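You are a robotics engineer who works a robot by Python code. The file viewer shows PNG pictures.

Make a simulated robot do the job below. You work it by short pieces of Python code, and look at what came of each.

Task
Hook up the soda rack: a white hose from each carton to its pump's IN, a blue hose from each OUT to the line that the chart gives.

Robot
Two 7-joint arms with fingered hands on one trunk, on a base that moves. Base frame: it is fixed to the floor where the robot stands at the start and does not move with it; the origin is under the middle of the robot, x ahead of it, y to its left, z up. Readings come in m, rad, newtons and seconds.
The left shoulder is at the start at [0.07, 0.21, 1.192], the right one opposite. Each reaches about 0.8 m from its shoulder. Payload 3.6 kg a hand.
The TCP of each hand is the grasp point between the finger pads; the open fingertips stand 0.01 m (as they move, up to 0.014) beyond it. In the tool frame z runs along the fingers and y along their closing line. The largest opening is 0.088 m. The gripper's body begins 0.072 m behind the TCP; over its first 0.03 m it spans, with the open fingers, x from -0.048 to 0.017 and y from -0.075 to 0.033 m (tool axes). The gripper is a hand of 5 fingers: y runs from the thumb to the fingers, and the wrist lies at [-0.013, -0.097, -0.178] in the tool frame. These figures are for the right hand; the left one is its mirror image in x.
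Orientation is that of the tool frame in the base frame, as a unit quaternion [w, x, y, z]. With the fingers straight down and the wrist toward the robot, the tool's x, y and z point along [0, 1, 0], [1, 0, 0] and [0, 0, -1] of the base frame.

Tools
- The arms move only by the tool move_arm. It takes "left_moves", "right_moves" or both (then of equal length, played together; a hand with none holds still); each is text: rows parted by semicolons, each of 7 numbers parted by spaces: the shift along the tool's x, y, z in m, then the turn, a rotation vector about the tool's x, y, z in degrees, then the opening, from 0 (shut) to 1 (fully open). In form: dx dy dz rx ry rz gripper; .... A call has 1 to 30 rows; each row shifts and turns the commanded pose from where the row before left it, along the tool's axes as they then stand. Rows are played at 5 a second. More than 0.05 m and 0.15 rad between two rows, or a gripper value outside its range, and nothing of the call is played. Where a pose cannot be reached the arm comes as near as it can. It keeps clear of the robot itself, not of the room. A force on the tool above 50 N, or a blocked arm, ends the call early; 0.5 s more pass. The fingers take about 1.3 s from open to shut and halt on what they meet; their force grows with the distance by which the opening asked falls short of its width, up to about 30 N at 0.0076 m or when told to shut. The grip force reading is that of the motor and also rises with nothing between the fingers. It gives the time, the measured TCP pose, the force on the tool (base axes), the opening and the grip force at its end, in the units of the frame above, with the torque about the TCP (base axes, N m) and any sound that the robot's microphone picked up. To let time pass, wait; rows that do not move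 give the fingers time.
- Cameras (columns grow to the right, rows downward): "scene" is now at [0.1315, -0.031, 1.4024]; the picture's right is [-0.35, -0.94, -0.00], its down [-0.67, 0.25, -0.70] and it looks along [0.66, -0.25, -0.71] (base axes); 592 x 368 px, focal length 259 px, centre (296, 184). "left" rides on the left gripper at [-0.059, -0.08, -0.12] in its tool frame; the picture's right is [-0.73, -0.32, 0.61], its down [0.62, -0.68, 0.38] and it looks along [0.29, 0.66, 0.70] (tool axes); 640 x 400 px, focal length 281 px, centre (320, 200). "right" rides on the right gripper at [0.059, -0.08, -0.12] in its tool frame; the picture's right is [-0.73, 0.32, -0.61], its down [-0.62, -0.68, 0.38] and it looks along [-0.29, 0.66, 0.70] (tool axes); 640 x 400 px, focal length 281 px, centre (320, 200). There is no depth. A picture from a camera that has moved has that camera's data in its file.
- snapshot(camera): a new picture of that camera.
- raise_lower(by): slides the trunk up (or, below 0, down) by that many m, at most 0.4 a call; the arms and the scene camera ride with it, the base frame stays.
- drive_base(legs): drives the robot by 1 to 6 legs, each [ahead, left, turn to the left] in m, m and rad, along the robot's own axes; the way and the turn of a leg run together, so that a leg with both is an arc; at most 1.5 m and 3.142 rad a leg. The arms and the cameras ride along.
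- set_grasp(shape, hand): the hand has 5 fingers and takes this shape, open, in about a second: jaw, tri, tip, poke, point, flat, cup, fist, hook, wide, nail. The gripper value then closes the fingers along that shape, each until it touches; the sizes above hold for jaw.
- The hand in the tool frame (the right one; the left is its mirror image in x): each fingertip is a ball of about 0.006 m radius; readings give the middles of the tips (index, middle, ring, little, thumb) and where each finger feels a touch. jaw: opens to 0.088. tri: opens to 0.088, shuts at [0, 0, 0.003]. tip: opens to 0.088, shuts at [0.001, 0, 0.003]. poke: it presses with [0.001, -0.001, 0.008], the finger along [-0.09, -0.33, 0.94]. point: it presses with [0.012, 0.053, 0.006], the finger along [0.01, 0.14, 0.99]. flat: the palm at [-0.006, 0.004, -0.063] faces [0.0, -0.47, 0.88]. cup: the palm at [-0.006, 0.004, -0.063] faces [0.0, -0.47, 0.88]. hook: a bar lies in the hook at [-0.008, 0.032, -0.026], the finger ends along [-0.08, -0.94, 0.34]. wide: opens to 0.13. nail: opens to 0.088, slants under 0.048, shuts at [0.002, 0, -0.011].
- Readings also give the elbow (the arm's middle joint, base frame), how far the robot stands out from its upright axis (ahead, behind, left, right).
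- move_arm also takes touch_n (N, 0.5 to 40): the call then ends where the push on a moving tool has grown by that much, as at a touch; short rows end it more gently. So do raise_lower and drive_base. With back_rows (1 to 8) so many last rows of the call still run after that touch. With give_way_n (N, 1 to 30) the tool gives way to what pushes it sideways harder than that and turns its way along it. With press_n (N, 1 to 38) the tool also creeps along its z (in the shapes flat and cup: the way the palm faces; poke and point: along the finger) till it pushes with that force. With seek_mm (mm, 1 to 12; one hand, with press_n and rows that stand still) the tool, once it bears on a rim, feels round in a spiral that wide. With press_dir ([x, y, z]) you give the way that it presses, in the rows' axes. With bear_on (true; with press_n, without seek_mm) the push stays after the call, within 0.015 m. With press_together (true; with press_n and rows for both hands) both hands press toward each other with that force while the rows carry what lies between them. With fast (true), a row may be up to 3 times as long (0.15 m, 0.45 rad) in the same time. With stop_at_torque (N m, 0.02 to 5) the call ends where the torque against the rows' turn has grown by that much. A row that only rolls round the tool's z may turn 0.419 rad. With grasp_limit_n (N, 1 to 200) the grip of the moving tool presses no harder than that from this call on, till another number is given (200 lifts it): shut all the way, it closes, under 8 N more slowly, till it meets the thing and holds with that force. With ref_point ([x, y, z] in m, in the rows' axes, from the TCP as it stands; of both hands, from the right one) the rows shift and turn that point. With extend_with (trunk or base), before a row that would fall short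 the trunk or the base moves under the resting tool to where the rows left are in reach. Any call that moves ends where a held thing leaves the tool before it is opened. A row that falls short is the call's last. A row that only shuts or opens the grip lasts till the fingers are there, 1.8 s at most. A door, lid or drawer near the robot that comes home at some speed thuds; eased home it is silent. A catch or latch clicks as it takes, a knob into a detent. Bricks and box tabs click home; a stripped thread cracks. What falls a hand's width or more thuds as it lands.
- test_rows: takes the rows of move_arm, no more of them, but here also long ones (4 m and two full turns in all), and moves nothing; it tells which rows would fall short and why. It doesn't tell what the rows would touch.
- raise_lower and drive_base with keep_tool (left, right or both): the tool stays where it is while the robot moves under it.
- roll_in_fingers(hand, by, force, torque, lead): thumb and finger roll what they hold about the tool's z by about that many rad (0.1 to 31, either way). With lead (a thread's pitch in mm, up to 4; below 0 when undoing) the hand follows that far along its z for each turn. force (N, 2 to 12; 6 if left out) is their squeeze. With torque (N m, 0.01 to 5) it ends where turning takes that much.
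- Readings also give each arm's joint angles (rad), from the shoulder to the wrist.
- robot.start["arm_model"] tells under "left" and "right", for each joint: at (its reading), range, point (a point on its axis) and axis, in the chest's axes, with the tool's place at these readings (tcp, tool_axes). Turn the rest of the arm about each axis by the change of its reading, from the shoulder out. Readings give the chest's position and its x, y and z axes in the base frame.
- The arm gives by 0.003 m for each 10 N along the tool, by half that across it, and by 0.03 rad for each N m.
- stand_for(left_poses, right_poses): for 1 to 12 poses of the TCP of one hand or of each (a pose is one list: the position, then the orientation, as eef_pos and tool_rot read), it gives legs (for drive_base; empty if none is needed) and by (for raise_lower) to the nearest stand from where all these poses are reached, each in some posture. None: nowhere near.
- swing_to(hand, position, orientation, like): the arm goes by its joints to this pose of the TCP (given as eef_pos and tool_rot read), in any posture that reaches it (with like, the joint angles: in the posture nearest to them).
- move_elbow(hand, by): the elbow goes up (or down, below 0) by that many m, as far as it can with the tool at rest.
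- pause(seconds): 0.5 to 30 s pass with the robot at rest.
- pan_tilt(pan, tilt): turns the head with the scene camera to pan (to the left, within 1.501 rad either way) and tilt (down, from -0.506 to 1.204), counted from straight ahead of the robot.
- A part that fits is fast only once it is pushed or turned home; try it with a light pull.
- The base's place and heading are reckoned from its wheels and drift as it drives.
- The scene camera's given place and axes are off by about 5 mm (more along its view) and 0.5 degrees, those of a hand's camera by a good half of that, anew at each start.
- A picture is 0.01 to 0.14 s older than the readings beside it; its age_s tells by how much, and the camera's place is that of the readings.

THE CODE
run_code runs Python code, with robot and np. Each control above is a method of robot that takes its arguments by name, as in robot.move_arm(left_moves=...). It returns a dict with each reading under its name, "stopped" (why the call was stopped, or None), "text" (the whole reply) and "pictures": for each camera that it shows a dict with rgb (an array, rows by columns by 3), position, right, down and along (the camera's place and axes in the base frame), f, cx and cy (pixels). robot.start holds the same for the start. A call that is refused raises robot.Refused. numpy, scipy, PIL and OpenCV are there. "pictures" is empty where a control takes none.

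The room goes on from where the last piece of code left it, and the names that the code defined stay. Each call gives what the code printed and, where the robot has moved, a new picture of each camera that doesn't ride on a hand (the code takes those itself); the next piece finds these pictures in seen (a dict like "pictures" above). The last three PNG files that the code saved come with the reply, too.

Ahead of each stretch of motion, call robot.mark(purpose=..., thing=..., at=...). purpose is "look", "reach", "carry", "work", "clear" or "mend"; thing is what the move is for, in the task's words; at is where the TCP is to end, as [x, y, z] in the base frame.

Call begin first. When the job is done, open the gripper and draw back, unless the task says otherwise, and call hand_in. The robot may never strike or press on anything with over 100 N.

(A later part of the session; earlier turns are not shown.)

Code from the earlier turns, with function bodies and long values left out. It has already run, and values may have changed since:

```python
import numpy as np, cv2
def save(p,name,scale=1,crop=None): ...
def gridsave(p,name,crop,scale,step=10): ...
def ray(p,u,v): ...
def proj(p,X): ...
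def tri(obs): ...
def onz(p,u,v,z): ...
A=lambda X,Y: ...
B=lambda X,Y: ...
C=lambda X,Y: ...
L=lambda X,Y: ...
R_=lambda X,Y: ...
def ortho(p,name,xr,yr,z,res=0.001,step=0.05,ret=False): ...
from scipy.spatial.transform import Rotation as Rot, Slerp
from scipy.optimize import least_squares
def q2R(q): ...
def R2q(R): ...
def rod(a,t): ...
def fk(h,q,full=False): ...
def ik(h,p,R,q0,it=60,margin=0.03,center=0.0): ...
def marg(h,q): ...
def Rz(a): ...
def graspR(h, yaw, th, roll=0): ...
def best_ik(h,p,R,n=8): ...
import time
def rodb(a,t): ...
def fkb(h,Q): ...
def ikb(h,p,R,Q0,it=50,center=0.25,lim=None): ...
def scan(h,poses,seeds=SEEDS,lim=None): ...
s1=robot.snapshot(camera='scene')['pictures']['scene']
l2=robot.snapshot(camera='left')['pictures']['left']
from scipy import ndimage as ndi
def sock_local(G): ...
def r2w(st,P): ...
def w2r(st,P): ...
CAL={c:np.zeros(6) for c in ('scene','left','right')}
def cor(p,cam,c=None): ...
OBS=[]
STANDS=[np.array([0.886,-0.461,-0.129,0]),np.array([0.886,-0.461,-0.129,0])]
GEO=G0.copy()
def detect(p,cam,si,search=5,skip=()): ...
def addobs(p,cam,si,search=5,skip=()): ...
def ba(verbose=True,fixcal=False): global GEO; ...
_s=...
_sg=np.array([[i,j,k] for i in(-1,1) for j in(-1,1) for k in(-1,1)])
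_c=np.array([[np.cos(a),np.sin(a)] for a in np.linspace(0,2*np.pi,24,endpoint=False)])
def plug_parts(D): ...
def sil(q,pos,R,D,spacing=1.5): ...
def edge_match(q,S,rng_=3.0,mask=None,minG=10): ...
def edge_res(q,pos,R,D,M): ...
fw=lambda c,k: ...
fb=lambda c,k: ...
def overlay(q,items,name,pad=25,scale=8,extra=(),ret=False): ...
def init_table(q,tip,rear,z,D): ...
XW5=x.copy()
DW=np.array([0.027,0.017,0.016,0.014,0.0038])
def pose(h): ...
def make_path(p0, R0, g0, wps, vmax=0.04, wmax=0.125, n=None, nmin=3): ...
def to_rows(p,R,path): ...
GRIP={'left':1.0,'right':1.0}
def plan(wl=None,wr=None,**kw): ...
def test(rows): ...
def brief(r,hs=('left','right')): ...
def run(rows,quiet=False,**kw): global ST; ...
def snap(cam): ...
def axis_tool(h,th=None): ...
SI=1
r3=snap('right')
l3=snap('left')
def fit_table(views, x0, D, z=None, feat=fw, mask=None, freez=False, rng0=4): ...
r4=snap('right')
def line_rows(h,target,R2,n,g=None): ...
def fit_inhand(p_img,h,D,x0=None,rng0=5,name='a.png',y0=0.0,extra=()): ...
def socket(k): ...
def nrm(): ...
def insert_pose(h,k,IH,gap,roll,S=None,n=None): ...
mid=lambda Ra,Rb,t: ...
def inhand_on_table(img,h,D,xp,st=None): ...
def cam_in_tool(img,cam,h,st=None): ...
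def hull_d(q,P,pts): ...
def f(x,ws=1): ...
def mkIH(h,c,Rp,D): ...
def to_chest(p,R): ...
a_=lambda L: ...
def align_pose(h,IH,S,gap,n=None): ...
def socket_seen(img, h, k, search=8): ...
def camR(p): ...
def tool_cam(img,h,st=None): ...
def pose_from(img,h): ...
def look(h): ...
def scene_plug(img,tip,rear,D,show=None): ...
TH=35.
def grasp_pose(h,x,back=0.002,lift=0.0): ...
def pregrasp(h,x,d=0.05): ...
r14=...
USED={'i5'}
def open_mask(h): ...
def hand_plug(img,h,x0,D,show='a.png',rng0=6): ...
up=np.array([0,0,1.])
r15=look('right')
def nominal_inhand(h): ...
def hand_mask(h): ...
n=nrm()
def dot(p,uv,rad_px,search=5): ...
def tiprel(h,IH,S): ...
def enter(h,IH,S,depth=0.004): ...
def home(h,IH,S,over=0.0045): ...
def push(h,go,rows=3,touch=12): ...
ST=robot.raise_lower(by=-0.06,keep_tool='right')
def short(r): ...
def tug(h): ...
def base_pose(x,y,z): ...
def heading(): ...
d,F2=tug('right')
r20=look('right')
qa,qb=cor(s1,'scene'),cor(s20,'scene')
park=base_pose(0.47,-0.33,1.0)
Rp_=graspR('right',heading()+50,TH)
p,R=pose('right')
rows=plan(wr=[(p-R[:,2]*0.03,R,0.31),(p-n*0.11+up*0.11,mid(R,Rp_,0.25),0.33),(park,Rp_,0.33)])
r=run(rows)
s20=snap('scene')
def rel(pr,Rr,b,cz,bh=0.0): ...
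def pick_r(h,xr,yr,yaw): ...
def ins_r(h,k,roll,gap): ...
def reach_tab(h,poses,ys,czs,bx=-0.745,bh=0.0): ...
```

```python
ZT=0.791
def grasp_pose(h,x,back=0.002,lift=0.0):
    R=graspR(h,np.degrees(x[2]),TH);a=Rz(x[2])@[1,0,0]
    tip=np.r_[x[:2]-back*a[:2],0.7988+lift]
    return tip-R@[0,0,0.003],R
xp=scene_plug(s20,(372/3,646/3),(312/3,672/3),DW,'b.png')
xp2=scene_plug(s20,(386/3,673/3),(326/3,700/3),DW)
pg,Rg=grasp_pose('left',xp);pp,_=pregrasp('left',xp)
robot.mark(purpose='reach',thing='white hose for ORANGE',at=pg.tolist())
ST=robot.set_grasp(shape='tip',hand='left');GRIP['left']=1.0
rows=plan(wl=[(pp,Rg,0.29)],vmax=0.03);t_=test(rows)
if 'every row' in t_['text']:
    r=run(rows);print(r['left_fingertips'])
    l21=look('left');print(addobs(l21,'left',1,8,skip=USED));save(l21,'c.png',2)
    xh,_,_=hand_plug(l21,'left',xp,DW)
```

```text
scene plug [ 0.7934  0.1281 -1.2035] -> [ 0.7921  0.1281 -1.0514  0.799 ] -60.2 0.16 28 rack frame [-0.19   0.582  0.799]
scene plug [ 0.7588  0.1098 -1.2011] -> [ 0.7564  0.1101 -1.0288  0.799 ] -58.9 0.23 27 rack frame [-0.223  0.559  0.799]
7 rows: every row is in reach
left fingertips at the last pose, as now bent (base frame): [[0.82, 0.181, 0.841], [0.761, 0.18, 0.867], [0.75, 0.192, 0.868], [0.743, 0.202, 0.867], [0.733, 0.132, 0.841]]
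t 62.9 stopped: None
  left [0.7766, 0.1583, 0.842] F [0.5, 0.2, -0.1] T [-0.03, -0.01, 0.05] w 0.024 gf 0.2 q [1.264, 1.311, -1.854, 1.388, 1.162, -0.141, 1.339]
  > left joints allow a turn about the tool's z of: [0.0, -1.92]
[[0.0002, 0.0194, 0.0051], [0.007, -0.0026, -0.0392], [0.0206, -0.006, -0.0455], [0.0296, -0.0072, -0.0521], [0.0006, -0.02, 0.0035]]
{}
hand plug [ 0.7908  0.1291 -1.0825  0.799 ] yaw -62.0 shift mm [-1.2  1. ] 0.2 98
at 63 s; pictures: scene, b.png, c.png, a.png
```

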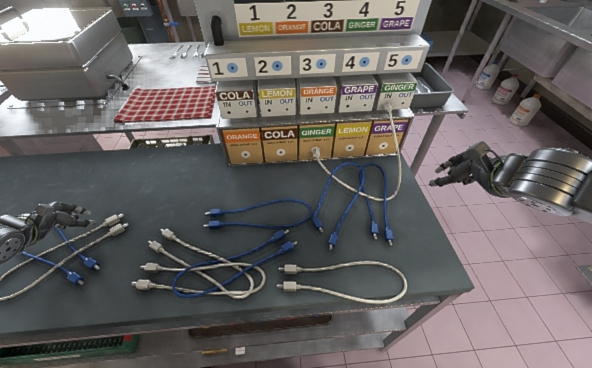

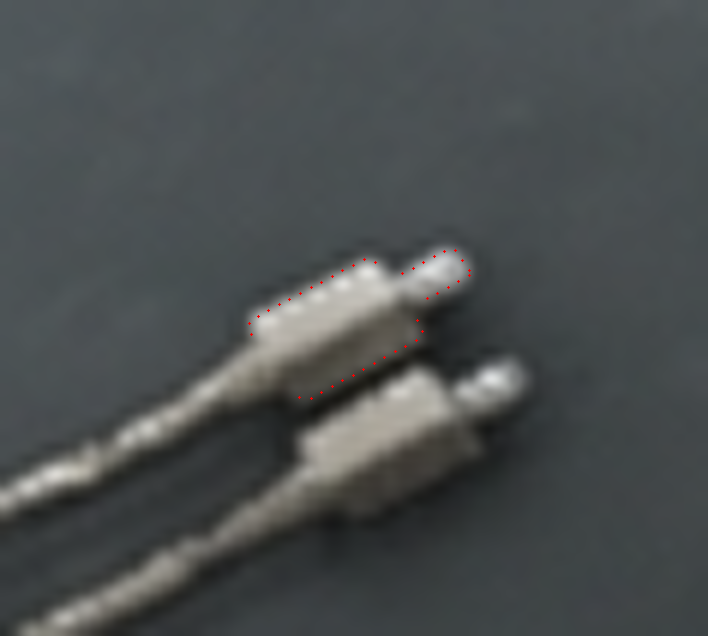

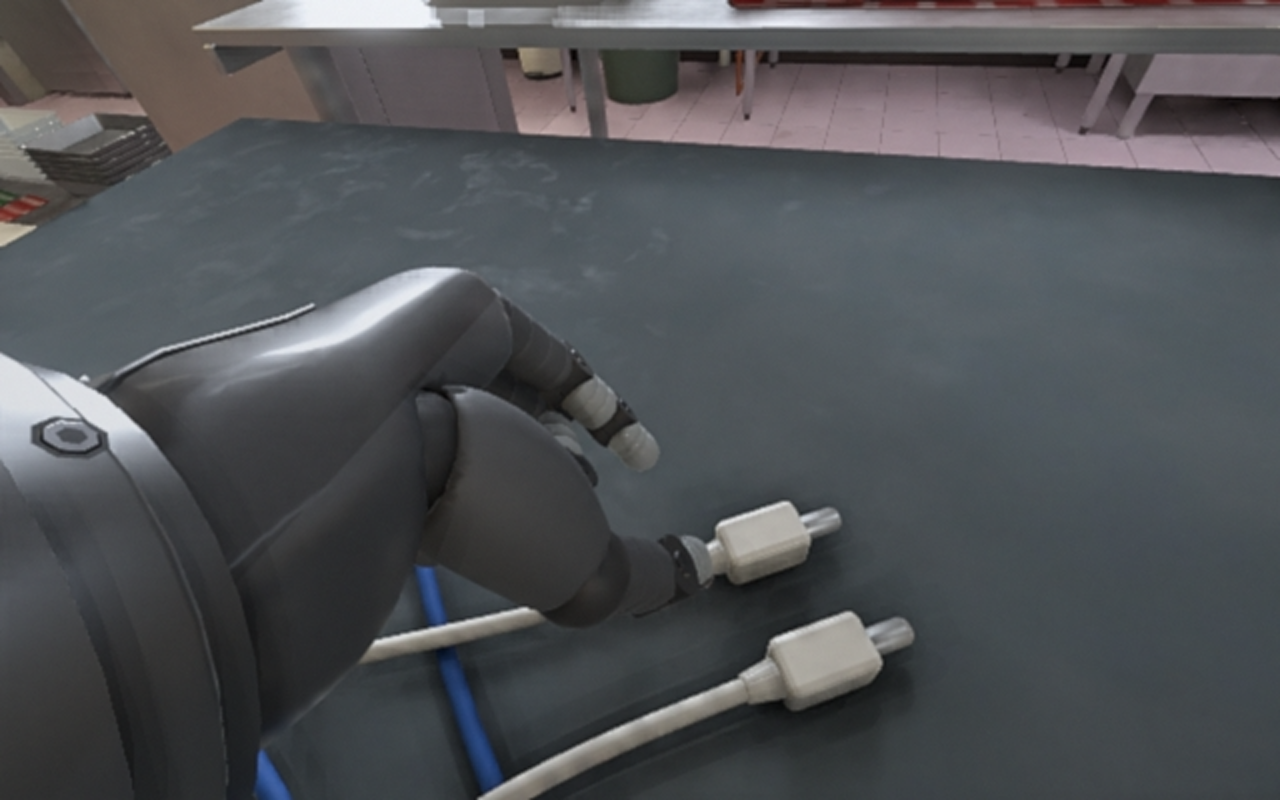

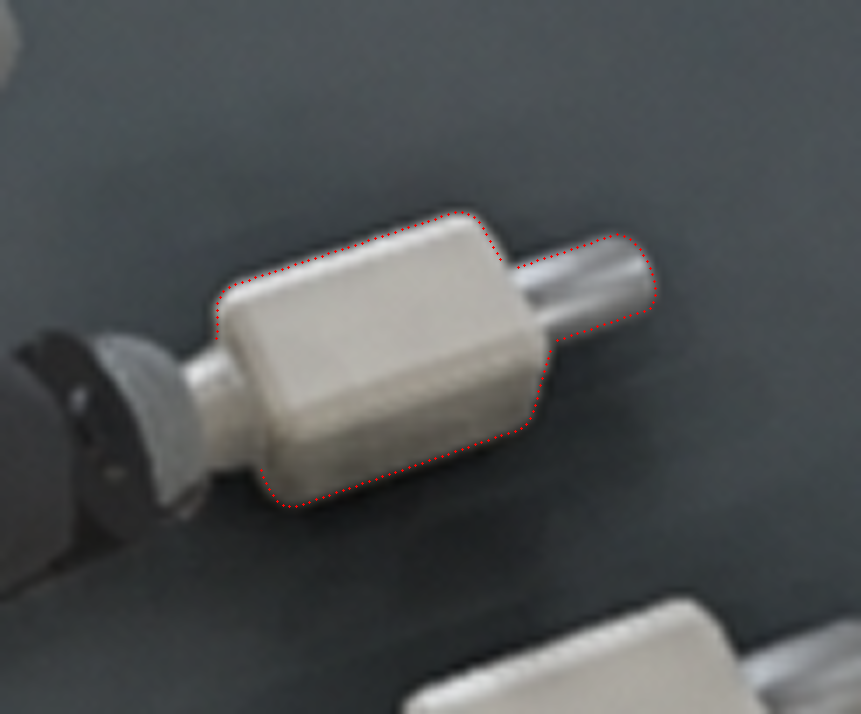

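```python
def descend_close(h,x,D,g=0.285,side=0.0005,lift=0.0,show='a.png'):
    pg,Rg=grasp_pose(h,x,lift=lift);pg=pg+Rg[:,1]*side
    rows=plan(**{'w'+h[0]:[(pg+up*0.02-Rz(x[2])@[0.007,0,0],Rg,g),(pg,Rg,g)]},vmax=0.016)
    r=run(rows,quiet=True);short(r);p,R=pose(h)
    print('down: err mm',np.round(Rz(x[2]).T@(p-pg)*1e3,1),'F',r[h+'_contact_force'],r.get(h+'_touch'),r['stopped'])
    e=Rz(x[2]).T@(p-pg)
    if r['stopped'] or np.abs(e).max()>0.003 or np.linalg.norm(r[h+'_contact_force'])>6:
        img=look(h);gridsave(img,show,(220,170,420,340),6);return None
    r=run({h:['0 0 0 0 0 0 0']},quiet=True);print('closed: w',r[h+'_gripper_width'],'gf',r[h+'_grip_force'],r.get(h+'_touch'),np.array(r[h+'_fingertips'])[[0,4]].tolist())
    img=look(h);IH=inhand_on_table(img,h,D,x);IH['img']=img
    overlay(tool_cam(img,h),[(IH['c'],IH['R'],D)],show,30,8);return IH
IH=descend_close('left',xh,DW)
```

```text
down: err mm [ 1.9 -0.9  1.4] F [-0.3, 0.4, -0.9] None None
closed: w 0.01 gf 29.9 [[-0.0003, 0.0099, 0.0034], None, None, None, [-0.0007, -0.0075, 0.0016]] [[0.0007, 0.0122, 0.0035], [-0.0005, -0.0096, 0.0022]]
on table: offset mm [ 0.   1.8 -2.4] rot [ 0.2  0.1 -2.3] 0.22 62 tip [-0.023   0.0007  0.0215]
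at 66 s; pictures: scene, a.png
```

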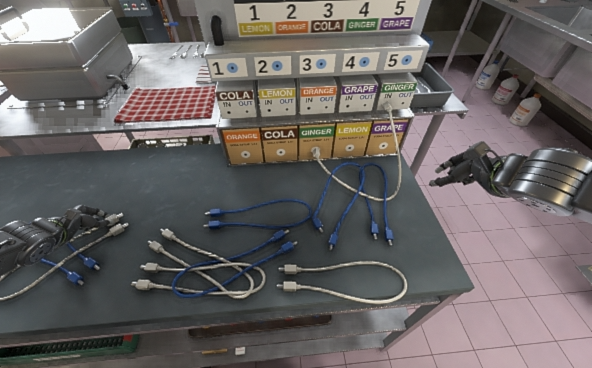

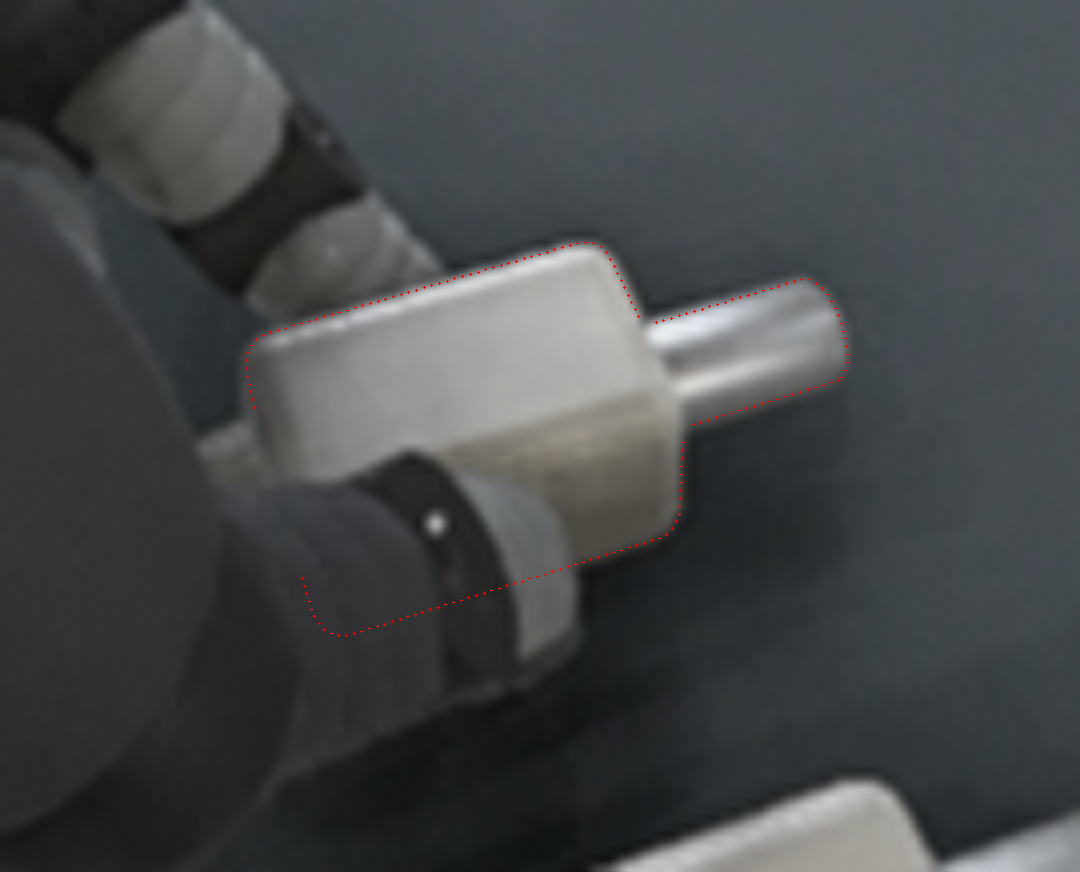

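```python
def base_r(): 
    b=w2r(STANDS[SI],base_pose(0,0,0));return b[0],b[1],ST['robot x, y, heading'][2]-STANDS[SI][2]
def drive_to(xr,yr,hr=0.0,**kw):
    global ST,SI
    bx,by,bh=base_r();dth=hr-bh
    if abs(dth)<0.012:dth=0.0
    d=Rz(-bh-dth/2)@np.array([xr-bx,yr-by,0])
    if abs(dth)>1e-3: d=d*(dth/2)/np.sin(dth/2)
    ST=robot.drive_base(legs=[[float(d[0]),float(d[1]),float(dth)]],**kw)
    print('drive',d[:2].round(3),round(dth,3),ST['stopped'],[l for l in ST['text'].split('\n') if 'heard' in l or 'bump' in l])
    STANDS.append(STANDS[SI].copy());SI=len(STANDS)-1
    img=snap('scene');relocate(img);return img
def fit_stand(obs):
    L_=sock_local(GEO)
    def res(x):
        st=np.r_[x,0];return np.concatenate([(proj(cor(ob['p'],ob['cam']),r2w(st,np.array([L_[k] for k in ob['o']])))-np.array(list(ob['o'].values()))).ravel() for ob in obs if ob['o']]+[(x-x0)/[0.1,0.1,0.2]])
    x0=STANDS[SI][:3].copy();s=least_squares(res,x0,loss='soft_l1',f_scale=0.3,x_scale=1e-3);STANDS[SI][:3]=s.x;return np.std(s.fun)
def relocate(img):
    old=STANDS[SI].copy();ob=dict(p=img,cam='scene',si=SI,o=detect(img,'scene',SI,6,USED))
    e=fit_stand([ob]);ob['o']=detect(img,'scene',SI,2.5,USED);e=fit_stand([ob]);OBS.append(ob)
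    print('relocated by',((STANDS[SI]-old)*1e3).round(1),'rms',round(e,2),len(ob['o']),'base in rack frame',np.round(base_r(),3))
p,R=pose('left');n=nrm()
pi,Ri=insert_pose('left','c1',IH,0.012,40)
robot.mark(purpose='carry',thing='white hose to the ORANGE carton',at=(pi+n*0.026).tolist())
r=run(plan(wl=[(p+up*0.03,R,0),(p+up*0.06+n*0.03+Rz(STANDS[SI][2])@[0,-0.03,0],mid(R,Ri,0.2),0)],vmax=0.03),quiet=True)
s22=drive_to(-0.747,-0.02)
l22=look('left');save(s22,'a.png',3);save(l22,'b.png',2)
```

```text
drive [ 0.016 -0.148] 0.0 None []
relocated by [-0.4 -1.7 -2.2  0. ] rms 0.05 18 base in rack frame [-0.748 -0.021  0.01 ]
at 70 s; pictures: scene, a.png, b.png
```

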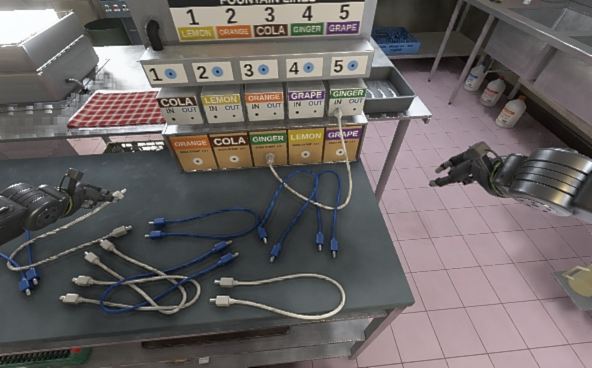

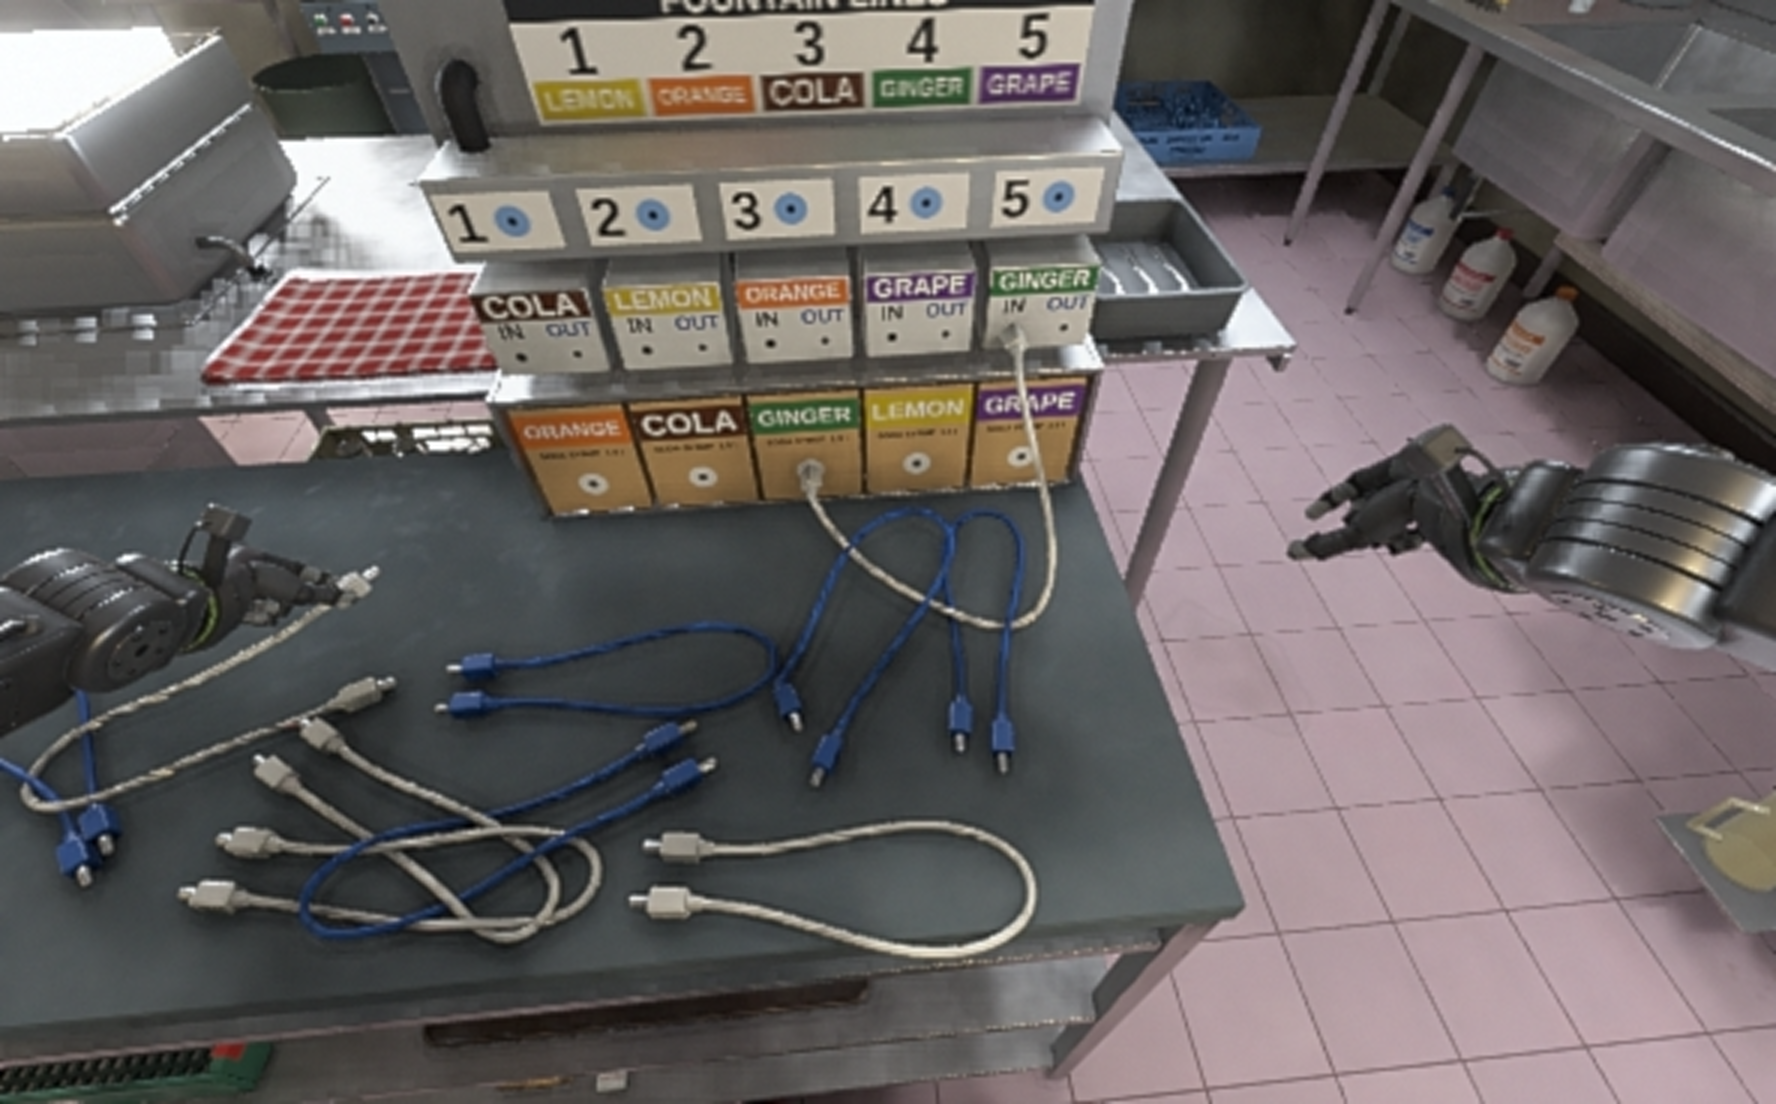

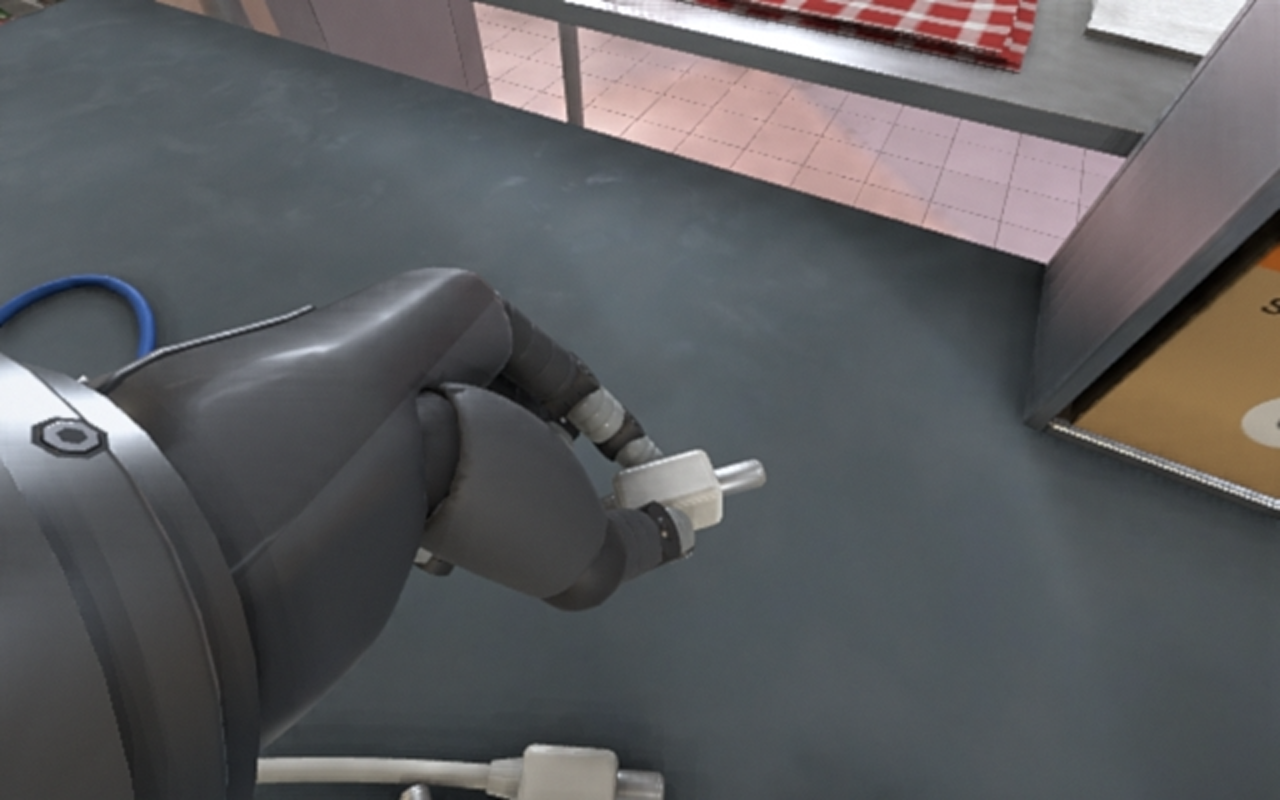

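```python
def check_inhand(img,h,IH,D,show='a.png',extra=()):
    # refit with the plug's mid-plane held at its place between the pads
    q=tool_cam(img,h);q['feat']=fw if D is DW else fb;c0,R0=IH['c'],IH['R'];mask=hand_mask(h)
    PR=lambda x:(c0+R0@x[:3],R0@Rot.from_rotvec(x[3:]).as_matrix());x=np.zeros(6)
    for it in range(6):
        M=edge_abs(q,sil(q,*PR(x),D,1.0),3 if it<3 else 1.5,mask)
        f=lambda x:np.r_[edge_res(q,*PR(x),D,M)*0.5,x[:3]/[0.0015,0.0005,0.0007],x[3:]/[0.03,0.04,0.03]]
        s=least_squares(f,x,loss='soft_l1',f_scale=0.4,x_scale=1e-3);x=s.x
    c,R=PR(x);I2=mkIH(h,c,R,D)
    print('in hand moved mm',np.round(x[:3]*1e3,1),'deg',np.round(np.degrees(x[3:]),1),'tip moved',np.round(R0.T@(I2['tip']-IH['tip'])*1e3,1),len(M),round(float(np.std(s.fun[:-6]))*2,2))
    if show:overlay(q,[(c,R,D)],show,30,8,extra=extra)
    return I2
def edge_abs(q,S,rng_,mask,minG=7):
    if 'f32' not in q:q['f32']=ndi.gaussian_filter(q['rgb'].astype('f4'),(0.5,0.5,0))
    im=q['f32'];ts=np.arange(-rng_-0.5,rng_+0.51,0.25);M=[]
    for k,i,j,t,u,n in S:
        if mask(u):continue
        P=u+ts[:,None]*n-0.5
        c=np.stack([ndi.map_coordinates(im[...,ch],[P[:,1],P[:,0]],order=1,mode='nearest') for ch in range(3)],1)
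        g=np.linalg.norm(c[:-4]-c[4:],axis=1)/1.73;tt=ts[2:-2]
        m=(g*np.exp(-0.5*(tt/(rng_*0.7))**2)).argmax()
        if g[m]<minG:continue
        a=max(m-3,0);b=m+4;w=np.clip(g[a:b]-0.6*g[m],0,None)
        M.append((k,i,j,t,u+n*(w*tt[a:b]).sum()/w.sum(),n))
    return M
def test_with_push(h,rows,Ri):
    d=Ri.T@nrm()*0.038;rr={h:rows[h][:29]+['%.4f %.4f %.4f 0 0 0 0'%tuple(d)]}
    t_=robot.test_rows(**{h+'_moves':';'.join(rr[h])});txt=t_['text'].split('\n')[0];print(len(rows[h]),'rows:',txt);return 'every row' in txt
def arrive(h,k,IH,D):
    img=look(h);o=addobs(img,h,SI,9,skip=USED);print('sockets seen',list(o));ba(False)
    p,R=pose(h);S=socket_seen(img,h,k);I2=check_inhand(img,h,IH,D,extra=[R.T@(S-p),IH['tip']+IH['a']*((S-p-R@IH['tip'])@nrm())])
    print('tip rel',tiprel(h,IH,S).round(1),'refit',tiprel(h,I2,S).round(1));return S,I2,img
p,R=pose('left');n=nrm()
pi,Ri=insert_pose('left','c1',IH,0.012,40)
rows=plan(wl=[(pi-n*0.04+up*0.015,mid(R,Ri,0.85),0),(pi,Ri,0)],vmax=0.03)
if test_with_push('left',rows,Ri):
    r=run(rows);S,I2,img=arrive('left','c1',IH,DW);save(img,'b.png',2);print(CAL)
```

```text
10 rows: every row is in reach
t 73.0 stopped: None
  left [0.8853, -0.248, 0.8427] F [0.3, -0.5, 0.3] T [0.0, -0.02, -0.03] w 0.0104 gf 30.0 q [1.171, 0.555, -1.377, 1.002, 1.018, -0.995, 2.525]
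  > left_touch: [[0.0003, 0.0092, 0.0031], -, -, -, [-0.0006, -0.0072, 0.0016]]
  > left joints allow a turn about the tool's z of: [1.571, -0.524]
sockets seen ['c1']
socket shift mm [-0.1  0.  -0. ]
in hand moved mm [-0.5 -0.1 -0.3] deg [-0.   5.3 -1.8] tip moved [-0.7 -1.  -2.8] 55 0.63
tip rel [-12.   -0.2  -0.2] refit [-12.7  -2.7  -1.7]
{'scene': array([ 0.0016,  0.002 ,  0.0016,  0.0046, -0.0033,  0.004 ]), 'left': array([-0.    ,  0.0019, -0.0004,  0.0002, -0.0023, -0.0003]), 'right': array([ 0.0021,  0.0003,  0.0066, -0.0003, -0.0019,  0.0064])}
at 74 s; pictures: scene, a.png, b.png
```

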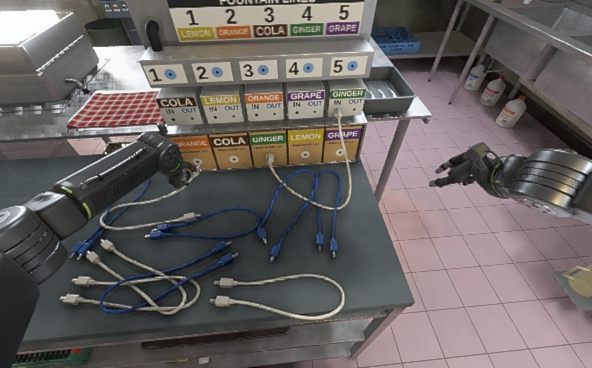

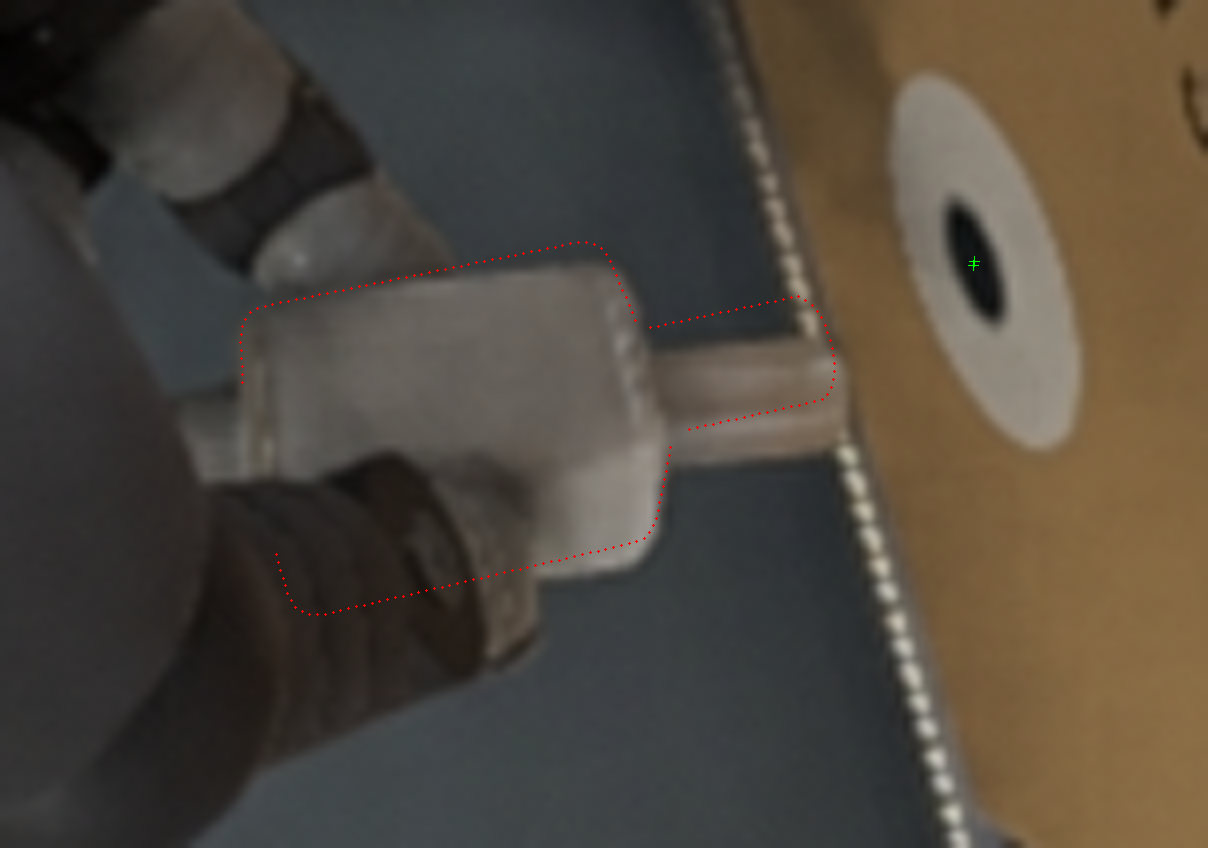

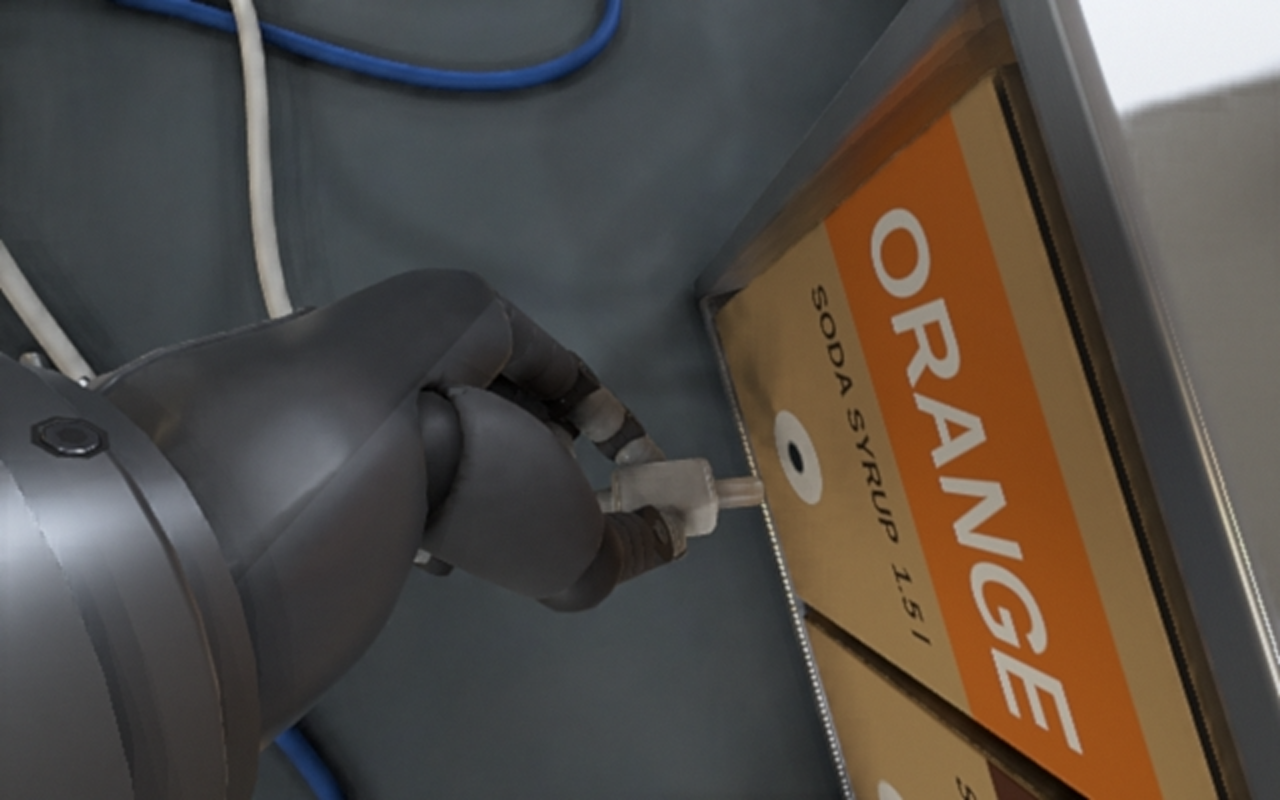

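```python
print(ST['left_fingertips'])
def edge_score(q,c,R,D,mask):
    if 'gx' not in q:
        im=ndi.gaussian_filter(q['rgb'].astype('f4'),(0.8,0.8,0));q['gy'],q['gx']=np.gradient(im,axis=(0,1))
    S_=[s for s in sil(q,c,R,D,1.5) if not mask(s[4])]
    if not S_: return 0
    U=np.array([s[4] for s in S_])-0.5;N=np.array([s[5] for s in S_])
    g=np.stack([ndi.map_coordinates(q['gx'][...,k],[U[:,1],U[:,0]],order=1)*N[:,0]+ndi.map_coordinates(q['gy'][...,k],[U[:,1],U[:,0]],order=1)*N[:,1] for k in range(3)],1)
    return np.minimum(np.linalg.norm(g,axis=1),18).mean()
def refit(img,h,IH,D,show='a.png',extra=(),verbose=True):
    q=tool_cam(img,h);c0,R0=IH['c'],IH['R'];mask=hand_mask(h)
    ft=np.array(ST[h+'_fingertips']);piv=IH.get('piv',np.array([0,c0[1],0.0028]))
    def PR(x):
        Rr=R0@Rot.from_rotvec(x[3:]).as_matrix();return piv+Rr@R0.T@(c0-piv)+R0@x[:3],Rr
    cand=sorted([(-edge_score(q,*PR(np.r_[0,0,0,0,a,b]),D,mask)+(a/0.35)**2*0.5+(b/0.15)**2*0.5,a,b) for a in np.radians(np.arange(-30,31,3)) for b in np.radians(np.arange(-12,13,4))])
    sols=[]
    for _,a,b in cand[:5]:
        x=np.r_[0,0,0,0,a,b]
        for it in range(5):
            M=edge_abs(q,sil(q,*PR(x),D,1.0),2.5 if it<3 else 1.5,mask)
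            f=lambda x:np.r_[edge_res(q,*PR(x),D,M),x[:3]/[0.0012,0.0005,0.0008],x[3:]/[0.05,0.25,0.07]]
            s=least_squares(f,x,loss='soft_l1',f_scale=0.5,x_scale=[1e-3]*3+[.03]*3);x=s.x
        sols.append((-edge_score(q,*PR(x),D,mask)+s.cost/len(M)*10,x,len(M),np.std(s.fun[:-6])))
    sols.sort(key=lambda t:t[0])
    if verbose:
        for sc,x,m,e in sols[:3]:print('   ',round(sc,2),np.round(x[:3]*1e3,1),np.round(np.degrees(x[3:]),1),m,round(e,2),'tip moved',np.round(R0.T@(mkIH(h,*PR(x),D)['tip']-IH['tip'])*1e3,1))
    I2=mkIH(h,*PR(sols[0][1]),D);I2['rot']=np.degrees(sols[0][1][3:]);I2['rms']=sols[0][3]
    if show:overlay(q,[(I2['c'],I2['R'],D)],show,30,8,extra=extra)
    return I2
t=time.time();I2=refit(img,'left',IH,DW);print(time.time()-t,tiprel('left',I2,S))
s23=snap('scene');qs=cam_in_tool(s23,'scene','left');overlay(qs,[(I2['c'],I2['R'],DW)],'b.png',15,20,extra=[I2['tip']])
```

```text
[[0.0003, 0.012, 0.0026], [0.0069, -0.0017, -0.0486], [0.0217, -0.0032, -0.0555], [0.0314, -0.0048, -0.0594], [-0.0009, -0.0098, 0.0017]]
    -16.03 [-0.6 -0.2 -0.1] [  0.4   4.3 -10. ] 90 0.32 tip moved [-1.3 -5.3 -2.3]
    -16.03 [-0.6 -0.2 -0.1] [  0.4   4.3 -10. ] 90 0.32 tip moved [-1.3 -5.3 -2.3]
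    -16.03 [-0.6 -0.3 -0.1] [ 0.5  4.3 -9.9] 90 0.32 tip moved [-1.3 -5.3 -2.3]
1.9424653053283691 [-13.2601  -5.7685   1.4663]
at 75 s; pictures: a.png, b.png
```

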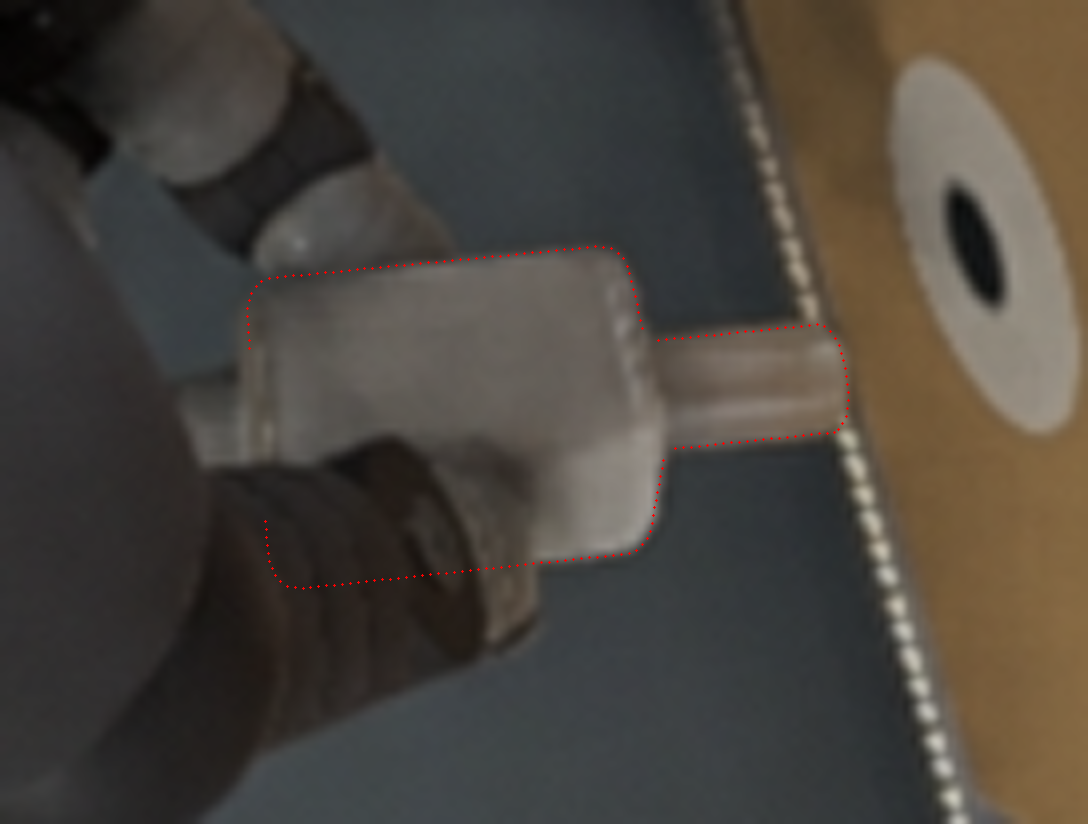

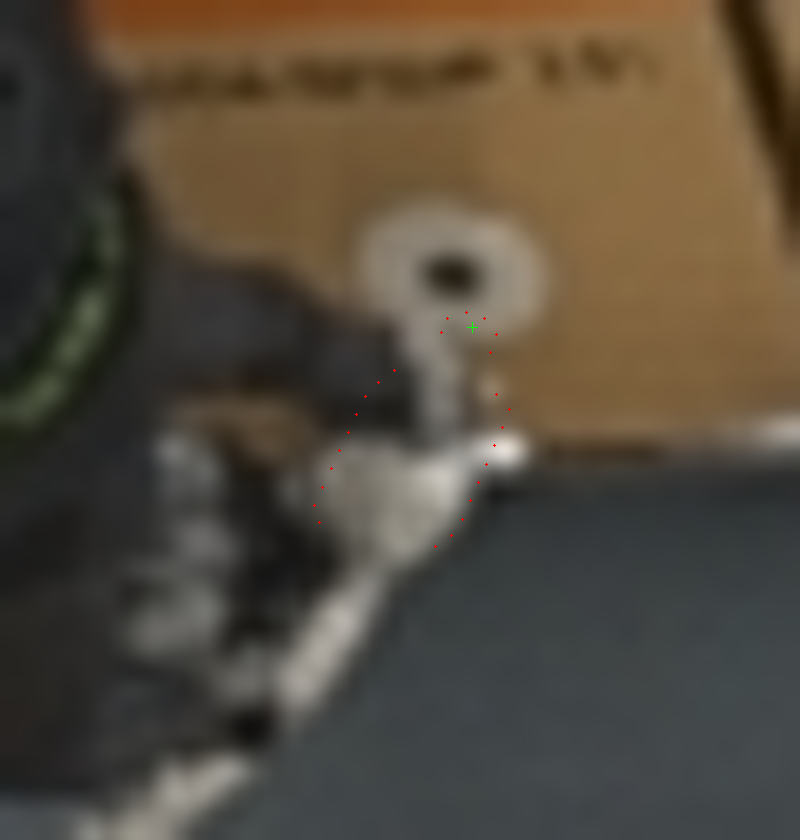

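```python
def hand_mask(h):
    def mask(u):
        U=u[0] if h=='right' else 640-u[0]
        return U>337 or (U>283 and u[1]>256) or (U>322 and u[1]>250) or (300<U<326 and u[1]<240)
    return mask
_pp=plug_parts
def plug_parts(D):
    Lh,W,H,Lp,rp=D[:5];r=D[5] if len(D)>5 else 0.002
    box=np.concatenate([s*(np.array([Lh/2-r,W/2-r,H/2-r])+r*_s) for s in _sg])
    cyl=lambda x,r_:np.c_[np.full(24,x),_c*r_]
    return [box,np.r_[cyl(Lh/2,rp),cyl(Lh/2+Lp-0.0005,rp),cyl(Lh/2+Lp,rp-0.0005)],np.r_[cyl(-Lh/2,0.0058),cyl(-Lh/2-0.010,0.0045)]]
data=[(r3,'right',[0.7539,-0.443,1.523],None),(r4,'right',[0.7942,-0.4448,1.512],'o'),(r14,'right',[0.7499,-0.4554,1.508],'o'),(r15,'right',[0.7499,-0.4554,1.508],'o'),(l21,'left',xh[:3],'o'),(l21,'left',xp2[:3],None),(l3,'left',xp2[:3],None),(l2,'left',XW5[3:6],None)]
Qs=[];X=[]
for im_,h,x0,mk in data:
    q=cor(im_,h);q['mask']=open_mask(h) if mk else None;q['feat']=fw;x,e,m=fit_table([q],np.array(x0),DW,rng0=5);Qs.append(q);X.append(x[:3])
x=np.r_[np.ravel(X),np.full(len(X),0.799),DW,0.002];N=len(X)
for it in range(4):
    P_=lambda x,i:(np.r_[x[3*i:3*i+2],x[3*N+i]],Rz(x[3*i+2]),x[4*N:])
    Ms=[edge_match(q,sil(q,*P_(x,i),1.0),1.5,mask=q['mask']) for i,q in enumerate(Qs)]
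    s=least_squares(lambda x:np.concatenate([edge_res(q,*P_(x,i),Ms[i]) for i,q in enumerate(Qs)]+[(x[3*N:4*N]-0.799)/0.0004]),x,loss='soft_l1',f_scale=0.3,x_scale=1e-3);x=s.x
print(x[3*N:],np.std(s.fun));DW[:]=x[4*N:4*N+5];DW=x[4*N:].copy();DB=DW.copy();DB[4]=0.0029
```

```text
[0.799  0.799  0.7997 0.7996 0.7982 0.798  0.799  0.799  0.0282 0.0173 0.0178 0.0136 0.0039 0.0032] 0.2297938462686295
at 75 s; pictures: none, as the robot has not moved
```

```python
DW=np.array([0.0282,0.0175,0.0177,0.0137,0.0039,0.0032]);DB=DW.copy();DB[4]=0.0029;ZT=0.7904
def inhand_on_table(img,h,D,xp):
    q=cor(img,h);q['mask']=hand_mask(h)
    x,rms,nn=fit_table([q],xp,D,feat=fw if D is DW else fb,rng0=5)
    p,R=pose_from(img,h);I=mkIH(h,R.T@(x[[0,1,3]]-p),R.T@Rz(x[2]),D)
    print('on table: offset mm',np.round(I['x'][:3]*1e3,1),'rot',np.round(np.degrees(I['x'][3:]),1),rms,nn);return I
img0=IH['img'];IH=inhand_on_table(img0,'left',DW,xh);IH['img']=img0
_=refit(img0,'left',IH,DW,show='c.png')
I2=refit(img,'left',IH,DW);print(tiprel('left',I2,S))
overlay(qs,[(I2['c'],I2['R'],DW)],'b.png',15,20,extra=[I2['tip']])
```

```text
on table: offset mm [ 0.   1.3 -2.1] rot [ 0.2  0.1 -1.8] 0.18 71
    -17.71 [ 0.1  0.  -0.1] [0.3 1.  0.6] 108 0.15 tip moved [ 0.   0.3 -0.6]
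    -17.71 [ 0.1  0.  -0.1] [0.2 1.  0.6] 108 0.15 tip moved [ 0.   0.3 -0.6]
    -17.71 [ 0.1  0.  -0.1] [0.2 1.  0.6] 108 0.15 tip moved [ 0.   0.3 -0.6]
    -14.99 [-1.1  0.1  0.2] [  0.4   4.7 -10.2] 94 0.35 tip moved [-1.8 -5.2 -2.3]
    -14.98 [-1.1  0.1  0.2] [  0.4   4.6 -10.2] 93 0.35 tip moved [-1.8 -5.2 -2.3]
    -14.98 [-1.1  0.1  0.2] [  0.4   4.6 -10.2] 93 0.35 tip moved [-1.8 -5.2 -2.3]
[-13.4387  -5.7156   1.7826]
at 75 s; pictures: c.png, a.png, b.png
```

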